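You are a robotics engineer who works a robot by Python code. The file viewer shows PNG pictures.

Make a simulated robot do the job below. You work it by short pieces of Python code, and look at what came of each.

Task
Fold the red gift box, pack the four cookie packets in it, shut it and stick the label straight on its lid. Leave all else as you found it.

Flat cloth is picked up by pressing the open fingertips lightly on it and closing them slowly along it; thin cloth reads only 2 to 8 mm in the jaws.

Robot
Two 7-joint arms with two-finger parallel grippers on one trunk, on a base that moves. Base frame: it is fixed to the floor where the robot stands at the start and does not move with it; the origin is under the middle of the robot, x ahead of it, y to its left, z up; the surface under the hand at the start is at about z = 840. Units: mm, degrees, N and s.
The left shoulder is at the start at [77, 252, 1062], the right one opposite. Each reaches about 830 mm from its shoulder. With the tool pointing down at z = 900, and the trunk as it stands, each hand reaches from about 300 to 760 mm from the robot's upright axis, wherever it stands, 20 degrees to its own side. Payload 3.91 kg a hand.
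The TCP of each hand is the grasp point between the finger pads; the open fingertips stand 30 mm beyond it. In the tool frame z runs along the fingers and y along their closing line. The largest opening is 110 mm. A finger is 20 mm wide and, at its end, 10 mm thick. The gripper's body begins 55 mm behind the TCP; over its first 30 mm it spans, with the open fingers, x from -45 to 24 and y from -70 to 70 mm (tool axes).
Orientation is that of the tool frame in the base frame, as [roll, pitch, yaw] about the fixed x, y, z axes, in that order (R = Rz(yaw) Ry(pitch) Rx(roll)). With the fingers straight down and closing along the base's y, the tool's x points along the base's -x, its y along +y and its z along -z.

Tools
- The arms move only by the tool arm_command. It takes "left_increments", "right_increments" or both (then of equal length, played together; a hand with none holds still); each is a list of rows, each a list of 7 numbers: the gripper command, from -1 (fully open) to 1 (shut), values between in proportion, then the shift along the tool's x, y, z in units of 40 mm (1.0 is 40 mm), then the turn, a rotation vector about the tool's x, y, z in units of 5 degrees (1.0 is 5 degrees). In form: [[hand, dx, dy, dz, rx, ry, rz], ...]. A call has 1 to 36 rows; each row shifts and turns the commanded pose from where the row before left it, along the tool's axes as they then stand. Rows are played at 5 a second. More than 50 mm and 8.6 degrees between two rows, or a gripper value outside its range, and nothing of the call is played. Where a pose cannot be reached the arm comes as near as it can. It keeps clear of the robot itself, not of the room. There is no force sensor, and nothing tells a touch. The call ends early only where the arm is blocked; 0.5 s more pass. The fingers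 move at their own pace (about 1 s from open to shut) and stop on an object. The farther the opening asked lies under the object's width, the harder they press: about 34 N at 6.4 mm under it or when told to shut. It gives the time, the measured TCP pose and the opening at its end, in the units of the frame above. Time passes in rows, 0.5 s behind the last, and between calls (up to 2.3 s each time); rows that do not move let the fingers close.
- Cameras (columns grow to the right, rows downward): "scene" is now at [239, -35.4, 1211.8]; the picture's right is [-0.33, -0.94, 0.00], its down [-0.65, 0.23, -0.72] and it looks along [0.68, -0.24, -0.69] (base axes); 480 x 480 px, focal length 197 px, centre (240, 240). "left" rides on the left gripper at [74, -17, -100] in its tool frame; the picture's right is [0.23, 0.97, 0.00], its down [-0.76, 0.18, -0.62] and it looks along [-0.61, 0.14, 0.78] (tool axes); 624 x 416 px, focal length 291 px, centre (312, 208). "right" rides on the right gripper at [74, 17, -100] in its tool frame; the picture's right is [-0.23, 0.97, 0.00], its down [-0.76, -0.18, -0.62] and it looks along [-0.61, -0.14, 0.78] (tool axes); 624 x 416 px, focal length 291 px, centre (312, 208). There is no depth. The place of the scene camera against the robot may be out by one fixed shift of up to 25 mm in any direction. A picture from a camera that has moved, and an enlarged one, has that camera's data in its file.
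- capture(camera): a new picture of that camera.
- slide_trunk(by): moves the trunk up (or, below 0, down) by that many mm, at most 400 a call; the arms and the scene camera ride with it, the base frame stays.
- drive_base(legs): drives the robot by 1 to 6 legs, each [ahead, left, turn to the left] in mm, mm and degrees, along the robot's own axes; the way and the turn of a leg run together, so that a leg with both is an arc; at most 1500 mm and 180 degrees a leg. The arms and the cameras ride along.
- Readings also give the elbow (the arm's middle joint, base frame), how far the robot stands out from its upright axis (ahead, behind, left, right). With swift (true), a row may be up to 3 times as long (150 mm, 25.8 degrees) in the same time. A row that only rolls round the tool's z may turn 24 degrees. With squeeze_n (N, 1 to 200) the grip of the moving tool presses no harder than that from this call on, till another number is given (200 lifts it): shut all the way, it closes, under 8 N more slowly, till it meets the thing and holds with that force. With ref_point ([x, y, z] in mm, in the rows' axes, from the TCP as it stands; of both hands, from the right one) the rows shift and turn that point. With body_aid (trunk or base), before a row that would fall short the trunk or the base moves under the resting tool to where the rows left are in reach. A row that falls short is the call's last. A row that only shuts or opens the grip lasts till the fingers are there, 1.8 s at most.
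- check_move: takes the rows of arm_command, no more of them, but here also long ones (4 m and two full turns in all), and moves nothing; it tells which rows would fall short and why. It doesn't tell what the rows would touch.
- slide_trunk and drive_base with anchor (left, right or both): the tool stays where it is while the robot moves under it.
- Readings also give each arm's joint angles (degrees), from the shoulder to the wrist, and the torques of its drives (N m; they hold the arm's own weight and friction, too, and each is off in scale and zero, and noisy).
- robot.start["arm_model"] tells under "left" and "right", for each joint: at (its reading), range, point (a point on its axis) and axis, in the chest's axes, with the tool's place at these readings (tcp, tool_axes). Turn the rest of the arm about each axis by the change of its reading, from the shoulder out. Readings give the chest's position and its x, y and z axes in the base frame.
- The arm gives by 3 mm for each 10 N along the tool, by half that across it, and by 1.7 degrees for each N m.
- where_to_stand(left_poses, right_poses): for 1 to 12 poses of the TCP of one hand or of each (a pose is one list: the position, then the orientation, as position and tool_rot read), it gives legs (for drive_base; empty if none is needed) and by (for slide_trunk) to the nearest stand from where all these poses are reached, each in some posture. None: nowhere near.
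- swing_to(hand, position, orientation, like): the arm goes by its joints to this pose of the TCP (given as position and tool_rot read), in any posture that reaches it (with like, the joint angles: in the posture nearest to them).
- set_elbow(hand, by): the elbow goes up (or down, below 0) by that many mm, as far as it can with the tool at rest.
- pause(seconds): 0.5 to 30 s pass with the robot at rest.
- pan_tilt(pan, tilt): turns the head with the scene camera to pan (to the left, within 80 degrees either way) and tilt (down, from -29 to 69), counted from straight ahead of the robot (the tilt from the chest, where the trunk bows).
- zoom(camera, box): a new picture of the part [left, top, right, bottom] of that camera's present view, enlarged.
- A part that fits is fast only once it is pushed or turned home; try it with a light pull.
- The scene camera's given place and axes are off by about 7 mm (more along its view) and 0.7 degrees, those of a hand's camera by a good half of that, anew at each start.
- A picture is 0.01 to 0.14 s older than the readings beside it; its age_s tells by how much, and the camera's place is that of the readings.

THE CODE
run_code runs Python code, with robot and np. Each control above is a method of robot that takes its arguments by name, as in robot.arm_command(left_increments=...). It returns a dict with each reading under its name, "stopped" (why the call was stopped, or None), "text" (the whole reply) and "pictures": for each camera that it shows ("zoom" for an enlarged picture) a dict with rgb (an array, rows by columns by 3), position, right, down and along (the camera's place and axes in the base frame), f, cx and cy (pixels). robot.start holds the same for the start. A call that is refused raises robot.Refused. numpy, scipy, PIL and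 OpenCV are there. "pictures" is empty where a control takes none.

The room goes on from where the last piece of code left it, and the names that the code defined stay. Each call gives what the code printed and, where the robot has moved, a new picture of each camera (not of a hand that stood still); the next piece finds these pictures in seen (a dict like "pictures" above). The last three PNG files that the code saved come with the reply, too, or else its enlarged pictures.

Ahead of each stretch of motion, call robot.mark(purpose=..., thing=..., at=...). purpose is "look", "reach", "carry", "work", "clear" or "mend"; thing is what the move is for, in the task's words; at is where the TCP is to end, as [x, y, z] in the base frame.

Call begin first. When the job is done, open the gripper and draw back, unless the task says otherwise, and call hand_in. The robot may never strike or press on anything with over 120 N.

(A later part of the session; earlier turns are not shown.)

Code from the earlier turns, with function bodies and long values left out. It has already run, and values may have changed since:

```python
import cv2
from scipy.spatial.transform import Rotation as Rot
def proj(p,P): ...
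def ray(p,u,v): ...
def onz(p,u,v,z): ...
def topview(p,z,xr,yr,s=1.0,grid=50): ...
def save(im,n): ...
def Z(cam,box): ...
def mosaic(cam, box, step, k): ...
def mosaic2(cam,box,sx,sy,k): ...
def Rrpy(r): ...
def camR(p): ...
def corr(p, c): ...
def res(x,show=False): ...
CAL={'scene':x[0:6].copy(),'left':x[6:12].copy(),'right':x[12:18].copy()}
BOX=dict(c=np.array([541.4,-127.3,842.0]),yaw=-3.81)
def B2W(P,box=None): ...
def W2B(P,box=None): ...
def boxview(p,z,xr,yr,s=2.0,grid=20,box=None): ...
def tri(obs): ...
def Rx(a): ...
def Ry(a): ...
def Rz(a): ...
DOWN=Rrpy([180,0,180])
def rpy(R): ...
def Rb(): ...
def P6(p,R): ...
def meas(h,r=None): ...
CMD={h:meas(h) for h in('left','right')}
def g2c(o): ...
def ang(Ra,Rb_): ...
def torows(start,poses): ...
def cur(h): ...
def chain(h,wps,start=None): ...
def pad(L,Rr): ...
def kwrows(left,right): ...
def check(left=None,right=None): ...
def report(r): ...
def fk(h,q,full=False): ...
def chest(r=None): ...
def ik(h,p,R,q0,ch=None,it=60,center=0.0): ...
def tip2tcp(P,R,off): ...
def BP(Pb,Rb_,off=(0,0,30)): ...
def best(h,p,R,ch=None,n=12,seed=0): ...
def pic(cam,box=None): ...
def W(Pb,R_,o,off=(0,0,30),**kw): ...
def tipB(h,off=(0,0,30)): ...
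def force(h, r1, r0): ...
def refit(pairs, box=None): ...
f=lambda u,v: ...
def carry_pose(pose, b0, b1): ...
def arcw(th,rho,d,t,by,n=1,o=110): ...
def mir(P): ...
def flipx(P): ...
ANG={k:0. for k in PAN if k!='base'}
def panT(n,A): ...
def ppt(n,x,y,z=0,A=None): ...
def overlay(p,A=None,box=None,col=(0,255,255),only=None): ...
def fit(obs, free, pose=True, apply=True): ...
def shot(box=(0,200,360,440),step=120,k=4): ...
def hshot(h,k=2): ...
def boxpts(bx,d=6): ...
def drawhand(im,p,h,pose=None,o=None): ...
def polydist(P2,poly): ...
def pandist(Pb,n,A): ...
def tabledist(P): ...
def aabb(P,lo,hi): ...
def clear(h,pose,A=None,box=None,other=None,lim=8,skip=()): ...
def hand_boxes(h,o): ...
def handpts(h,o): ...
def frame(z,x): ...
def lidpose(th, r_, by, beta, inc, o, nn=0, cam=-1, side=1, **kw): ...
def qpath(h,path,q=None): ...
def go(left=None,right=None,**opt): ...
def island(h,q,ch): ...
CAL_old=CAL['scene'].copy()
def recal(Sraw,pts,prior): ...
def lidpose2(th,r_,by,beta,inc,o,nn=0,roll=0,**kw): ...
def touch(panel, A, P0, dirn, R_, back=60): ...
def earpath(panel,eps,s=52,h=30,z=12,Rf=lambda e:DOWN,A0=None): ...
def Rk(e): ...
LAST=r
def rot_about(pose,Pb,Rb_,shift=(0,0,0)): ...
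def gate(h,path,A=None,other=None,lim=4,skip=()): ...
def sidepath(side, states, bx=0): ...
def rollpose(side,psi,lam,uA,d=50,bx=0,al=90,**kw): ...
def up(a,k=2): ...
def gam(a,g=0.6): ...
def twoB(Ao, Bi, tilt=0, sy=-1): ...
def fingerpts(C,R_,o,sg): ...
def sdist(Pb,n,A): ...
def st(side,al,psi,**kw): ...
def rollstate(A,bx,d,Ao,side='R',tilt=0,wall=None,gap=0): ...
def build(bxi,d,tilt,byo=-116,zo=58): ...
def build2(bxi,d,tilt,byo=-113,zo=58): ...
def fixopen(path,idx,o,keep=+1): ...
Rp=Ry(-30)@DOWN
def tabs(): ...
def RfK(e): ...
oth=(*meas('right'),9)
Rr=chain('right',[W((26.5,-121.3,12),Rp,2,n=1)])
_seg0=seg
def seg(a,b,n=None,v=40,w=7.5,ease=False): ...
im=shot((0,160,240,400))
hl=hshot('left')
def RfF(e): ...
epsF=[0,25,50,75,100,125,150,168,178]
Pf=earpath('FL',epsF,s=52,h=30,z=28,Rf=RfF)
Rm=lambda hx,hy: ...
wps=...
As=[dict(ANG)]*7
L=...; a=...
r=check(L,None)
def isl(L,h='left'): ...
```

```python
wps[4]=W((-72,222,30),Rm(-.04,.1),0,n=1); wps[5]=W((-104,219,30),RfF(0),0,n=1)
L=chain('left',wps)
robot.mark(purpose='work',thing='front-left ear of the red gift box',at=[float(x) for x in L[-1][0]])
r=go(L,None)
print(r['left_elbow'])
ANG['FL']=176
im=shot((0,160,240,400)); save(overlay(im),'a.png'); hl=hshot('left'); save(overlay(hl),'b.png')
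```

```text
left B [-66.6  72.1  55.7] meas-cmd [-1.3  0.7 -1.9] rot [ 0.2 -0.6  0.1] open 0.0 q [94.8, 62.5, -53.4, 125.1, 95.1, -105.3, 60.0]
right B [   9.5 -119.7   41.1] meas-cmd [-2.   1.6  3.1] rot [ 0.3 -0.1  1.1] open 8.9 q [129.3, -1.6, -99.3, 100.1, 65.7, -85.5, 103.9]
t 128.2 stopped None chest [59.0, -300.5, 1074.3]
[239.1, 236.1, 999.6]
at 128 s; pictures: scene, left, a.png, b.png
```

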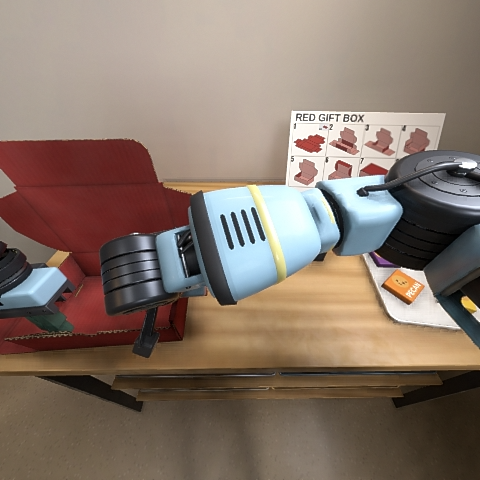

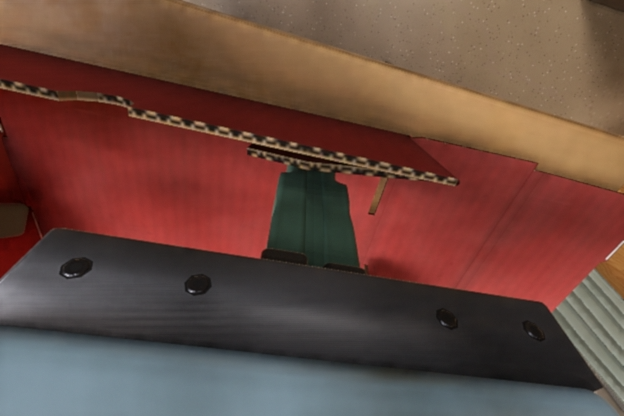

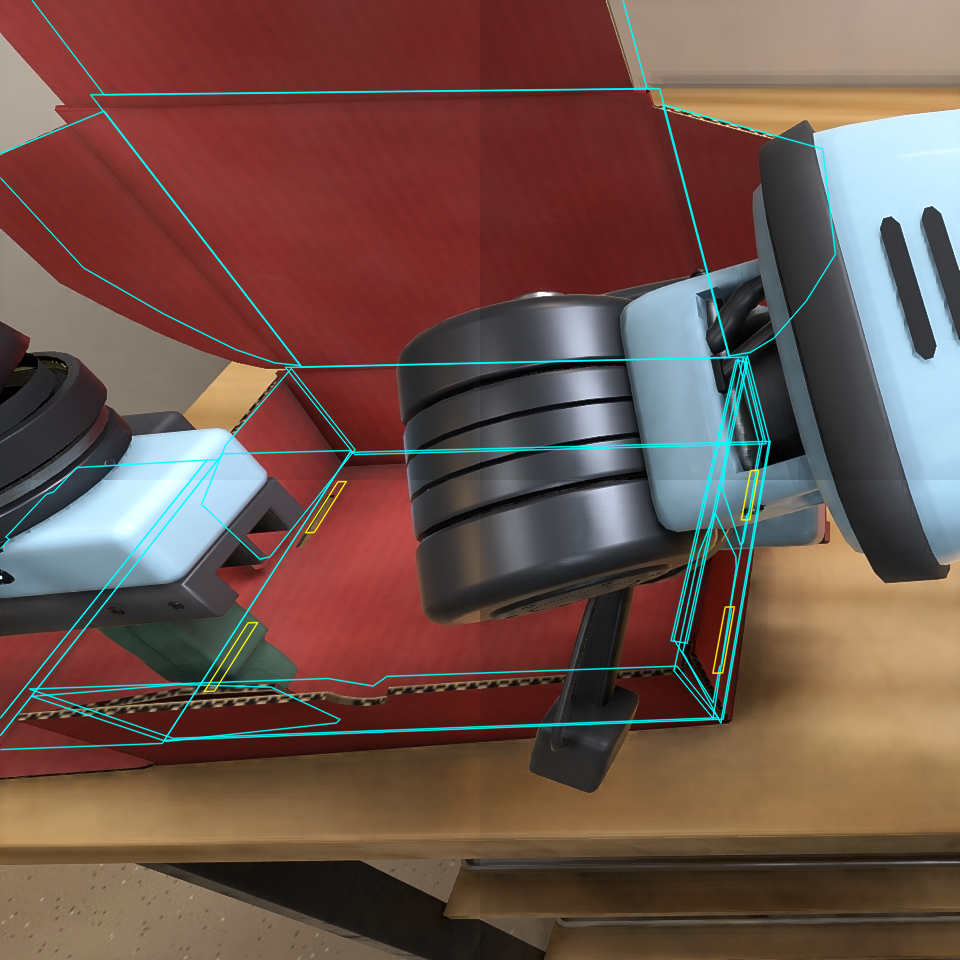

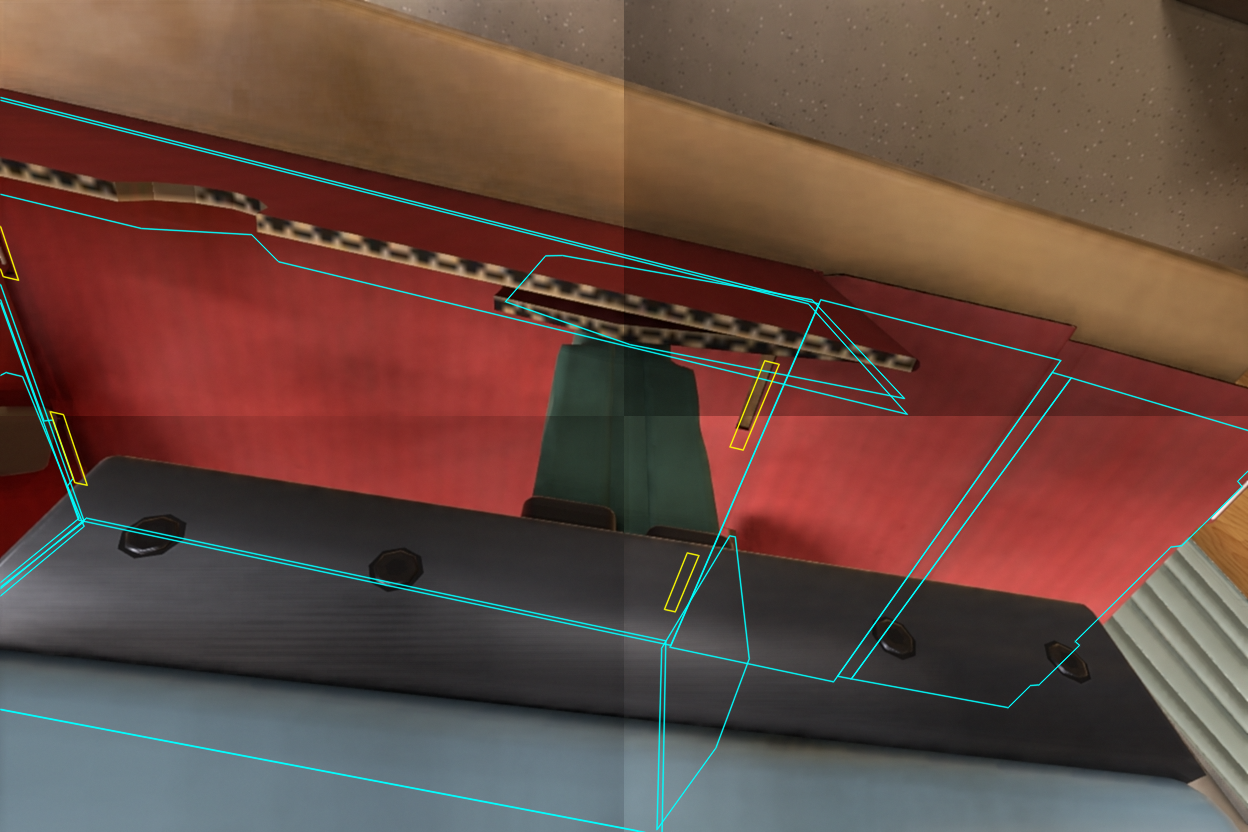

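```python
ANG.update(FL=85,KL=86,F=83)
RL=lambda lam: Rx(-lam)@DOWN
wps=[W((-48,82,30),Rm(.1,.15),0,n=1),W((-29,112,32),Rm(.05,.28),0,n=1),W((-10,155,36),RL(23),0,n=1),W((-4,205,38),RL(38),0,n=2),W((0,255,34),RL(52),0,n=2),W((0,290,18),RL(60),0,n=1)]
L=chain('left',wps)
for i,w_ in enumerate(L): print(i,clear('left',w_,ANG,lim=9))
L2=chain('left',[W((0,290,-26),RL(65),0),W((0,262,-30),RL(65),0)],start=L[-1])
print(len(L),qpath('left',L+L2)); r=check(L+L2,None); isl(L+L2)
```

```text
0 {}
1 {'tip-FL': 0.0, 'fing-FL': 0.0}
2 {'tip-FL': 0.0, 'fing-FL': 0.0}
3 {}
4 {}
5 {}
6 {}
7 {}
8 {}
9 (array([  76.,   68.,  -49.,   54.,  140., -102.,  -18.]), [(0, 13), (0, 20), (0, 24), (0, 26), (0, 28), (0, 27), (0, 24), (0, 19), (0, 9), (0, 8), (0, 6), (0, 13)])
every row is in reach
(25, [193, 248, 965]) [71, 59, 57, 58, 58, 57, 54, 44, 35, 32, 35, 25]
at 128 s; pictures: scene
```

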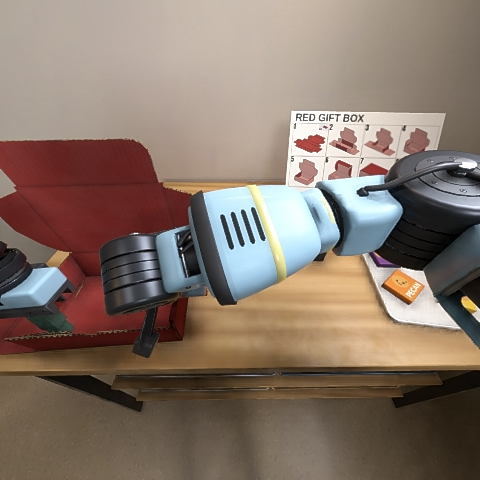

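```python
Sref=shot((0,0,480,480),120,3)
robot.mark(purpose='look',thing='left side flap of the red gift box',at=[float(x) for x in CMD['left'][0]])
r=robot.pan_tilt(pan=25,tilt=43.7); LAST=r
Sraw=mosaic('scene',(0,0,480,480),120,3)
CAL_m3=CAL['scene'].copy()
save(overlay(corr(Sraw,CAL['scene'])),'a.png'); print(CAL_old)
```

```text
[ 0.21 -7.71 -1.28  0.17 -0.05 -0.54]
at 129 s; pictures: scene, a.png
```

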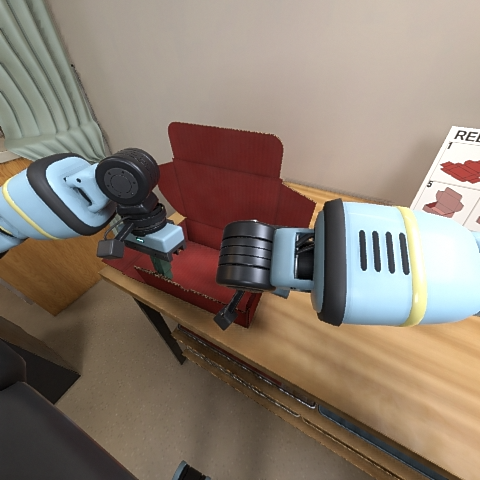

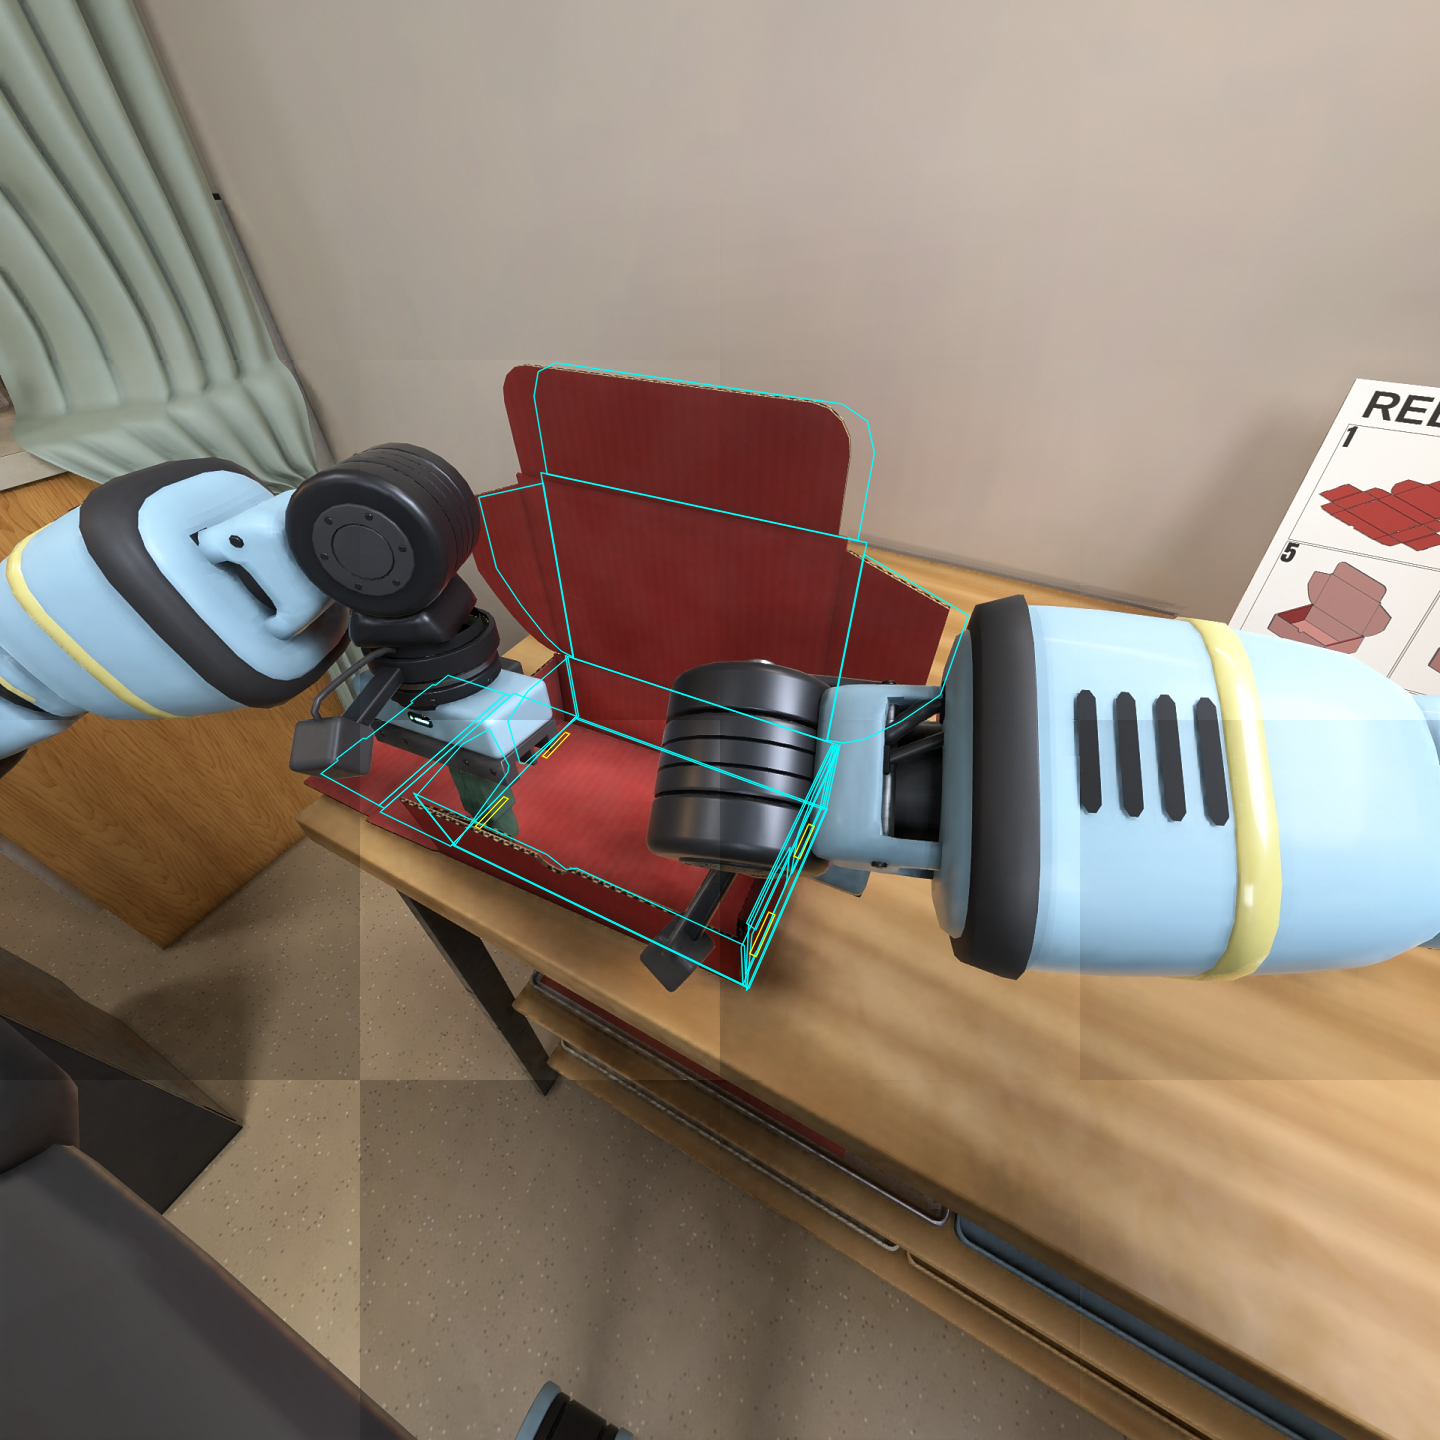

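```python
def match(pa,pb,n=6000):
    f=cv2.SIFT_create(n,contrastThreshold=0.01)
    g=lambda p: cv2.cvtColor(np.ascontiguousarray(p['rgb']),cv2.COLOR_RGB2GRAY)
    ka,da=f.detectAndCompute(g(pa),None); kb,db=f.detectAndCompute(g(pb),None)
    ms=[m for m,n_ in cv2.BFMatcher().knnMatch(da,db,k=2) if m.distance<0.75*n_.distance]
    return np.array([ka[m.queryIdx].pt for m in ms])+.5,np.array([kb[m.trainIdx].pt for m in ms])+.5
ua,ub=match(Sref,Sraw); print(len(ua))
print(Sref['position'],Sraw['position'])
im_=np.ascontiguousarray(Sref['rgb']).copy()
for u in ua: cv2.circle(im_,(int(u[0]),int(u[1])),4,(0,255,0),1)
save(im_,'a.png')
```

```text
248
[ 247.65 -310.46 1221.36] [ 234.  -256.7 1214.6]
at 129 s; pictures: a.png
```

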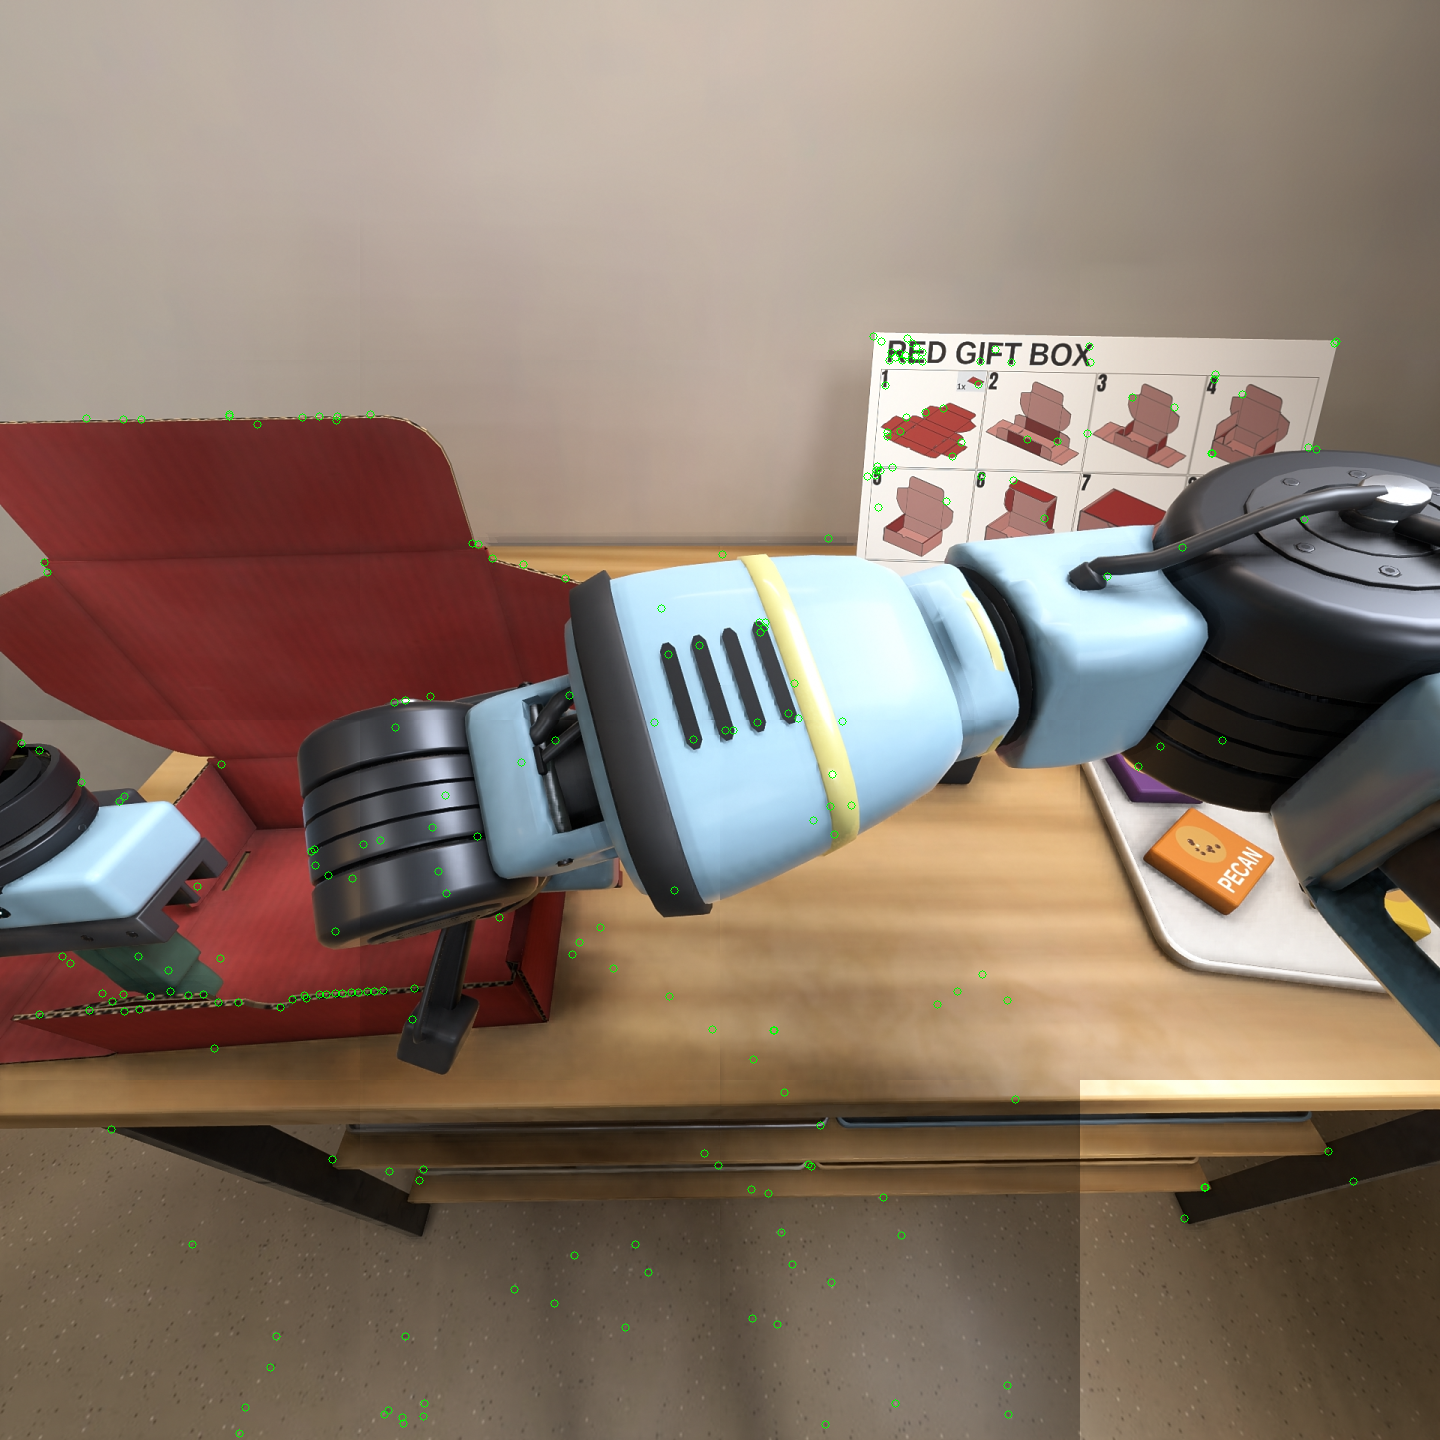

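```python
def onx(p,u,v,x,ax=0):
    d=ray(p,u,v); return p['position']+d*(x-p['position'][ax])/d[ax]
pts=[(onz(Sref,550,1020,839.8),748,989,1),(onz(Sref,423,1236,0),546,1094,1),(onx(Sref,873,333,-475,1),1358,378,.5),(onx(Sref,487,548,555),855,540,1),(onx(Sref,41,556,549),517,474,1),(onz(Sref,15,1018,914),401,800,1)]
for P,u,v,w in pts: print(P.round(0))
prior=np.array([8.6,-7.67,-1.75,0.2,0.01,-0.63])
CAL['scene']=recal(Sraw,pts,prior)
S=corr(Sraw,CAL['scene'])
for P,u,v,w in pts: print((proj(S,P)-[u,v]).round(1))
print('table corner',onz(S,299,815,839.8).round(0),W2B(onz(S,299,815,839.8)).round(0),'back-left',W2B(onz(S,528,637,839.8)).round(0),'flap corner',W2B(onz(S,303,782,841)).round(0))
```

```text
[ 387. -216.  840.]
[382. 137.   0.]
[ 856. -475. 1111.]
[ 555. -197. 1065.]
[ 549.   33. 1067.]
[372.  27. 914.]
[ 6.39 -8.03 -2.74 -0.07  0.17 -0.63] 4.3
[ 0.5 -0.1]
[-0.3  2. ]
[4.3 3.1]
[-4.3  0.4]
[ 1.  -3.9]
[2.5 1.9]
table corner [359. 160. 840.] [-110.  249.   -2.] back-left [162. 240.  -2.] flap corner [-85. 275.  -1.]
at 129 s; pictures: none, as the robot has not moved
```

```python
for bx,lam,yaw in[(0,65,0),(25,60,0),(25,60,-12),(15,58,-20)]:
    RLy=lambda l: Rz(yaw*l/lam)@RL(l)
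    wps=[W((-48,82,30),Rm(.1,.15),0,n=1),W((-29,112,32),Rm(.05,.28),0,n=1),W((-8,157,36),RLy(23),0,n=1),W((bx*.4,205,38),RLy(36),0,n=1),W((bx*.8,255,34),RLy(49),0,n=1),W((bx,290,15),RLy(lam-3),0,n=1),W((bx,290,-28),RLy(lam),0,n=1),W((bx,262,-32),RLy(lam),0,n=1)]
    L=chain('left',wps); print(bx,lam,yaw,len(L),qpath('left',L)[0],min(m for e,m in qpath('left',L)[1])); isl(L)
    print([clear('left',w_,ANG,lim=9) for w_ in L[-4:]])
```

```text
0 65 0 12 [  76.   67.  -49.   54.  140. -102.  -19.] 6
(25, [194, 248, 963]) [71, 59, 57, 58, 58, 57, 55, 47, 38, 34, 35, 25]
[{}, {}, {}, {'fing-IL': 6.6}]
25 60 0 11 [  83.   64.  -53.   51.  134. -101.  -17.] 7
(44, [216, 238, 963]) [71, 59, 57, 58, 57, 55, 52, 48, 53, 58, 44]
[{}, {}, {}, {'tip-IL': 8.3, 'fing-IL': 3.1}]
25 60 -12 11 [ 113.  -16.  -87.    2.  110. -115. -109.] 0
(54, [191, 260, 1009]) [71, 59, 57, 57, 56, 54, 54, 60, 103, 156, 350]
[{}, {}, {}, {'tip-IL': 8.1, 'fing-IL': 1.9}]
15 58 -20 11 [ 106.  -15.  -94.    2.  114. -115. -111.] 0
(55, [199, 257, 1006]) [71, 59, 57, 57, 56, 55, 57, 68, 118, 175, 350]
[{}, {}, {}, {'tip-IL': 7.6, 'tip-table': 7.9, 'fing-IL': 0.2}]
at 129 s; pictures: none, as the robot has not moved
```

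```python
bx,lam=22,61
wps=[W((-48,82,30),Rm(.1,.15),0,n=1),W((-29,112,32),Rm(.05,.28),0,n=1),W((-8,157,36),RL(23),0,n=1),W((bx*.4,205,38),RL(36),0,n=1),W((bx*.8,257,34),RL(49),0,n=1),W((bx,292,12),RL(lam-3),0,n=1),W((bx,290,-28),RL(lam),0,n=1),W((bx,262,-33),RL(lam),0,n=1)]
L=chain('left',wps)
robot.mark(purpose='reach',thing='left side flap of the red gift box',at=[float(x) for x in L[-1][0]])
r=go(L,None); print(r['left_elbow'])
im=shot((60,100,300,340)); save(overlay(im),'a.png'); hl=hshot('left'); save(overlay(hl),'b.png')
```

```text
left B [ 20.4 287.8 -18.5] meas-cmd [-1.6 -0.5 -0. ] rot [ 0.1 -0.  -0.2] open 0.0 q [77.3, 62.6, -42.5, 50.1, 129.1, -103.6, -16.5]
right B [   9.4 -120.9   40.3] meas-cmd [-2.1  0.4  2.3] rot [ 0.3 -0.1  0.3] open 8.9 q [128.7, -1.9, -99.7, 99.5, 65.6, -85.5, 104.5]
t 132.3 stopped None chest [58.1, -300.7, 1079.4]
[213.3, 237.3, 965.6]
at 132 s; pictures: scene, left, a.png, b.png
```

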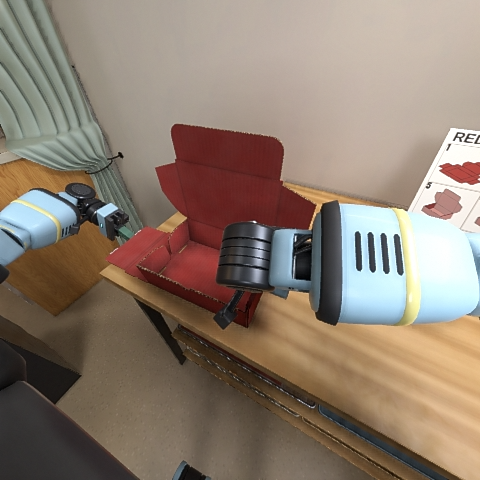

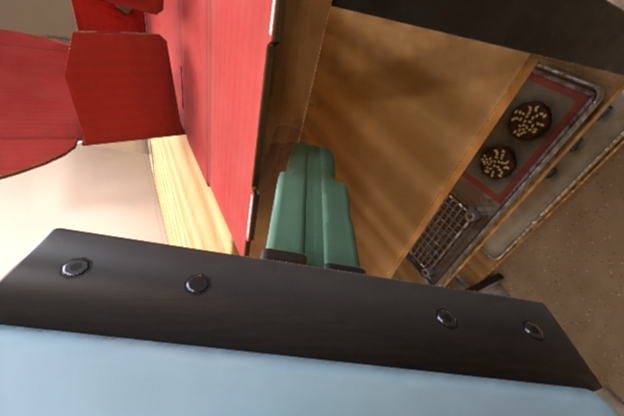

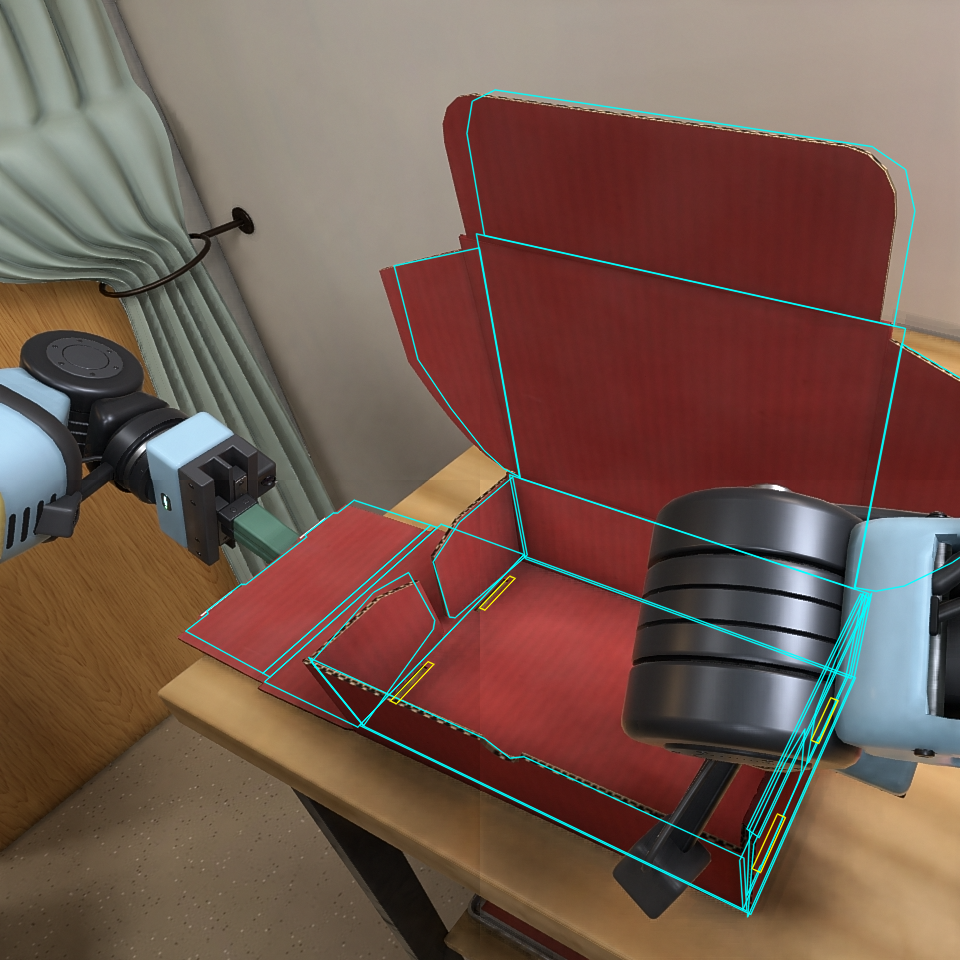

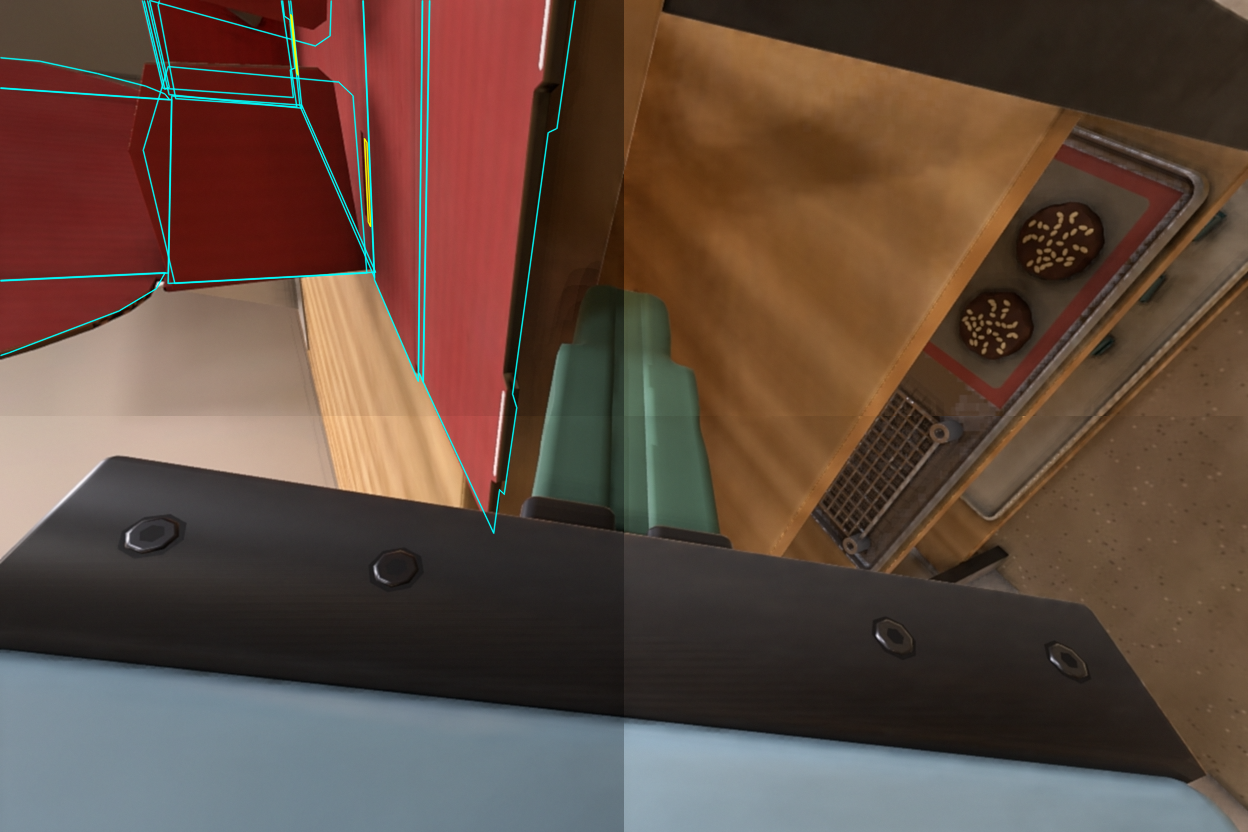

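```python
obs=[(im,'IL',-73.1,274.1,179,637),(im,'OL',-80.3,196.8,259,687),(im,'F',-151.8,120.5,306,661),(im,'FL',-133.8,195,412,581),(im,'KL',133.8,195,432,556),(im,'KL',82.3,191,452,617),(im,'K',151.5,120.5,510,474),
(im,'WL',276.4,175.7,380,268),(im,'lid',305,112.4,460,235),(im,'lid',305,-112.4,897,326),(im,'OR',-80.3,-123,749,913,-2.7),
(hl,'KL',133.8,195,146,64,-2.7),(hl,'KL',146.4,169.5,129,152,-2.7),(hl,'KL',149.7,120,165,291,-2.7),(hl,'KL',86.5,195,318,66,-2.7),(hl,'KL',82.3,191,335,82,-2.7),(hl,'base',79,123,372,271),(hl,'OL',80.3,196.8,416,381),(hl,'IL',-26.5,274.1,533,93),(hl,'IL',26.5,274.1,505,373)]
fit(obs,['F','K','lid','FL','KL','OL'],pose=True); print(BOX)
save(overlay(im),'a.png'); save(overlay(hl),'b.png')
```

```text
dpose [-1.6  1.5  1.1] {'F': 84.2, 'K': 84.1, 'lid': 6.9, 'FL': 89.5, 'KL': 88.8, 'OL': 0.9} res mm [2.8 1.4 0.5 1.  1.2 0.2 2.1 1.1 1.7 1.7 2.3 0.6 1.  4.3 1.4 0.9 1.5 2.3 1.4 0.6]
{'c': array([465.24, -88.  , 842.3 ]), 'yaw': np.float64(0.6799217682522071)}
at 132 s; pictures: a.png, b.png
```

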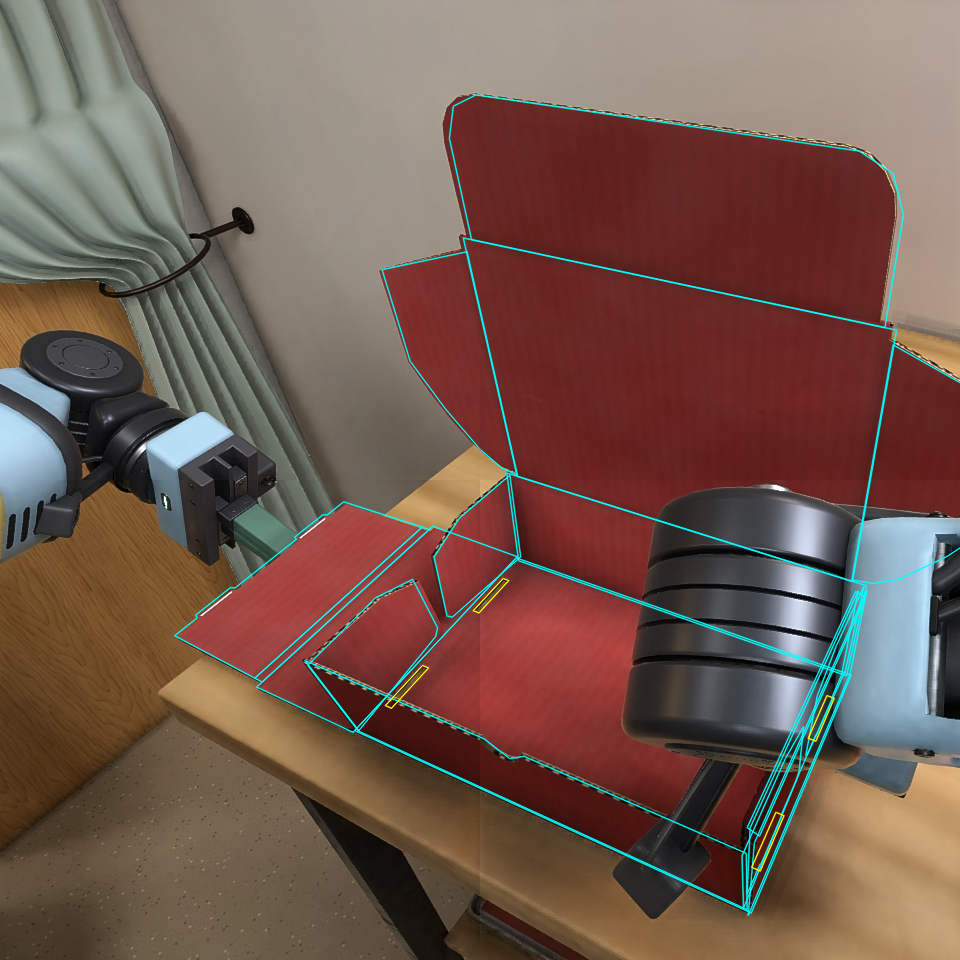

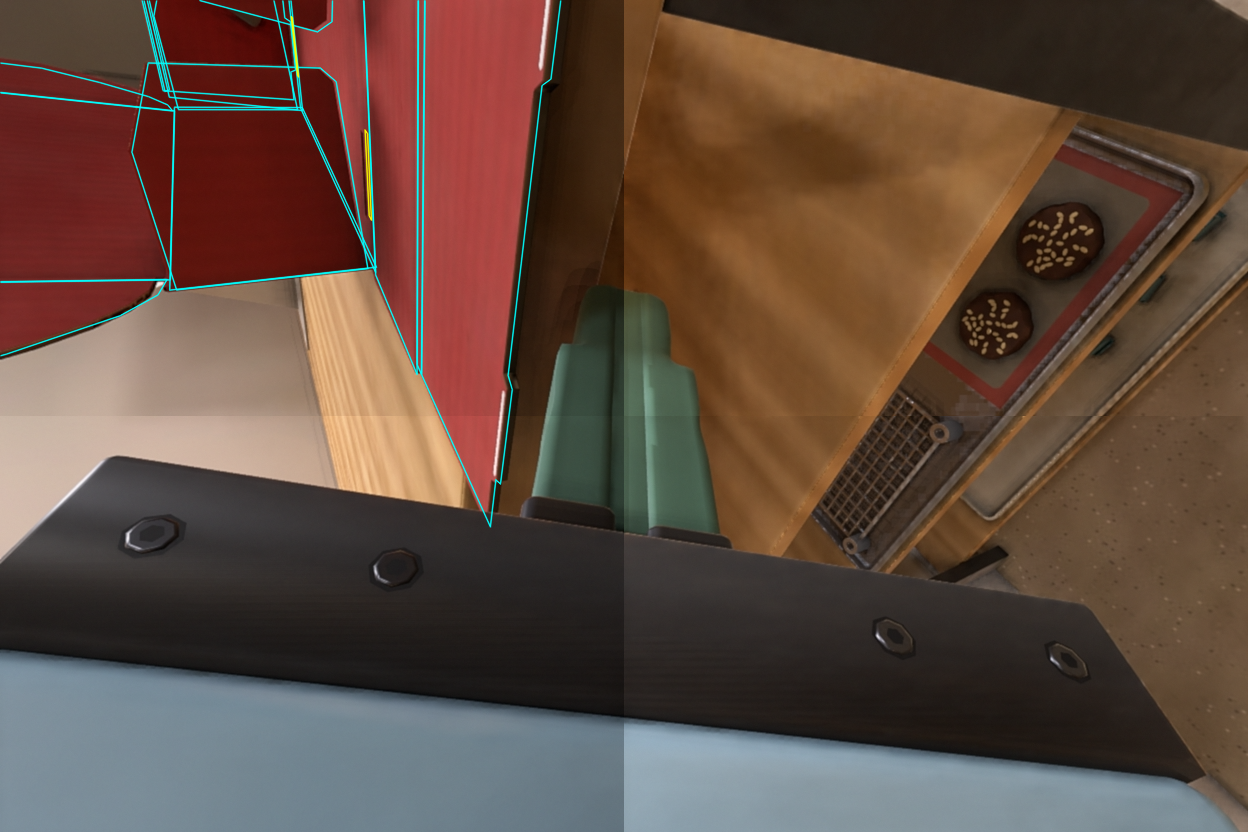

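```python
ANG.update(OL=0)
sts=[(6,1,58,61,22),(20,2,56,60,20),(36,3,54,57,16),(52,4,52,52,11),(66,6,52,47,6),(79,11,52,42,2),(88,22,52,38,0)]
wps=[];As=[]
for al,psi,d,lam,bx in sts:
    P,R_,A=sidepath('L',[(al,psi,d,lam)],bx)[0]; wps.append(W(P,R_,0,n=1)); As.append(A)
for A,bx,dd,Ao,wall in[(st('L',90,37),0,52,(0,118,106),None),(st('L',90,52),0,52,(0,129,84),None),(st('L',89.5,66),0,52,(0,130,66),'OL')]:
    C,R_,o,Ao2,Bi=rollstate(A,bx,dd,Ao,side='L',wall=wall); wps.append(W(C,R_,o,n=2)); As.append(A); print(Ao2.round(1),Bi.round(1),round(o,1),R_[:,2].round(2))
oth=(*meas('right'),9)
L=[];a=cur('left')
for w_,A in zip(wps,As):
    s_=chain('left',[w_],start=a); a=s_[-1]; L+=s_
    print(np.round(W2B(w_[0]+w_[1]@np.array([0,0,30.])),0),len(s_),clear('left',w_,A,other=oth,lim=9))
print(len(L),qpath('left',L)); r=check(L,None); isl(L)
```

```text
[  0. 118. 106.] [  0.   99.3 116.8] 21.6 [ 0.   -0.5  -0.87]
[  0. 129.  84.] [  0.   86.9 108.4] 48.7 [ 0.   -0.5  -0.87]
[  0.  125.3  66. ] [  0.   75.7 100.2] 60.2 [ 0.   -0.57 -0.82]
[ 22. 262.  -5.] 1 {'tip-IL': 0.2, 'fing-IL': 3.0}
[ 20. 255.  34.] 1 {'tip-IL': 0.1, 'fing-IL': 5.2}
[ 16. 237.  71.] 1 {'tip-IL': 0.0, 'fing-IL': 6.4}
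[ 11. 210.  99.] 1 {'tip-IL': 0.0}
[  6. 181. 119.] 1 {'tip-IL': 0.0}
[  2. 147. 130.] 1 {'tip-IL': 0.1}
[  0. 114. 130.] 1 {'tip-IL': 0.2}
[  0. 109. 111.] 2 {'tip-IL': 0.0}
[ -0. 108.  96.] 2 {'tip-SL': 8.7, 'tip-IL': 0.0}
[ -0. 101.  83.] 2 {'tip-KL': 5.0, 'tip-FL': 5.5, 'tip-OL': 0.0, 'tip-SL': 4.6, 'tip-IL': 0.0}
13 (array([ 94.,  73., -50., 107., 115., -86.,  34.]), [(0, 12), (0, 13), (0, 15), (0, 18), (0, 20), (0, 21), (0, 22), (0, 21), (0, 21), (0, 22), (0, 24), (0, 26), (0, 29)])
every row is in reach
(36, [199, 248, 977]) [36, 40, 50, 59, 65, 67, 68, 69, 70, 68, 67, 64, 61]
at 132 s; pictures: scene
```

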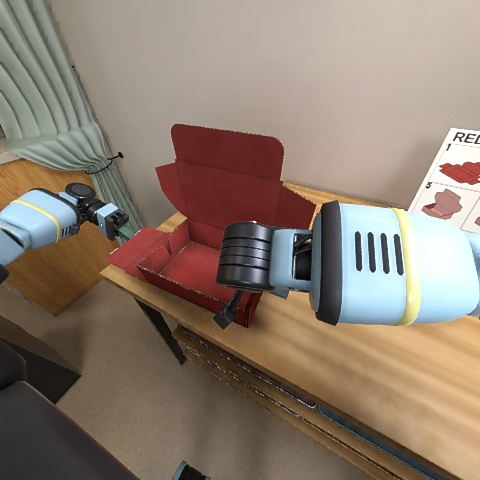

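```python
def lagopen(path,o0,k=0.75):
    os_=[o0]+[w_[2] for w_ in path]
    out=[(p,R,k*os_[i]+(1-k)*os_[i+1]) for i,(p,R,o) in enumerate(path)]
    if abs(out[-1][2]-path[-1][2])>0.3: out.append(path[-1])
    return out
L=lagopen(L,0)
robot.mark(purpose='work',thing='left side wall of the red gift box',at=[float(x) for x in L[-1][0]])
r=go(L,None); print(r['left_elbow'])
ANG.update(As[-1]); ANG.update(SL=60,IL=6)
im=shot((90,160,250,320),80,6); save(overlay(im),'a.png'); hl=hshot('left'); save(overlay(hl),'b.png'); save(gam(im['rgb'],.7),'c.png')
```

```text
left B [ -1.3 117.7 107.7] meas-cmd [-1.3  0.2 -0.1] rot [-0. -0.  0.] open 60.0 q [88.2, 71.2, -40.9, 106.9, 113.7, -89.2, 35.7]
right B [   8.8 -122.9   40.3] meas-cmd [-2.   0.1  2.3] rot [ 0.3 -0.1  0.2] open 8.5 q [129.6, -1.8, -99.1, 99.7, 66.1, -86.1, 104.3]
t 135.4 stopped None chest [59.6, -300.9, 1071.2]
[195.5, 258.8, 1011.4]
at 135 s; pictures: scene, left, a.png, b.png, c.png
```

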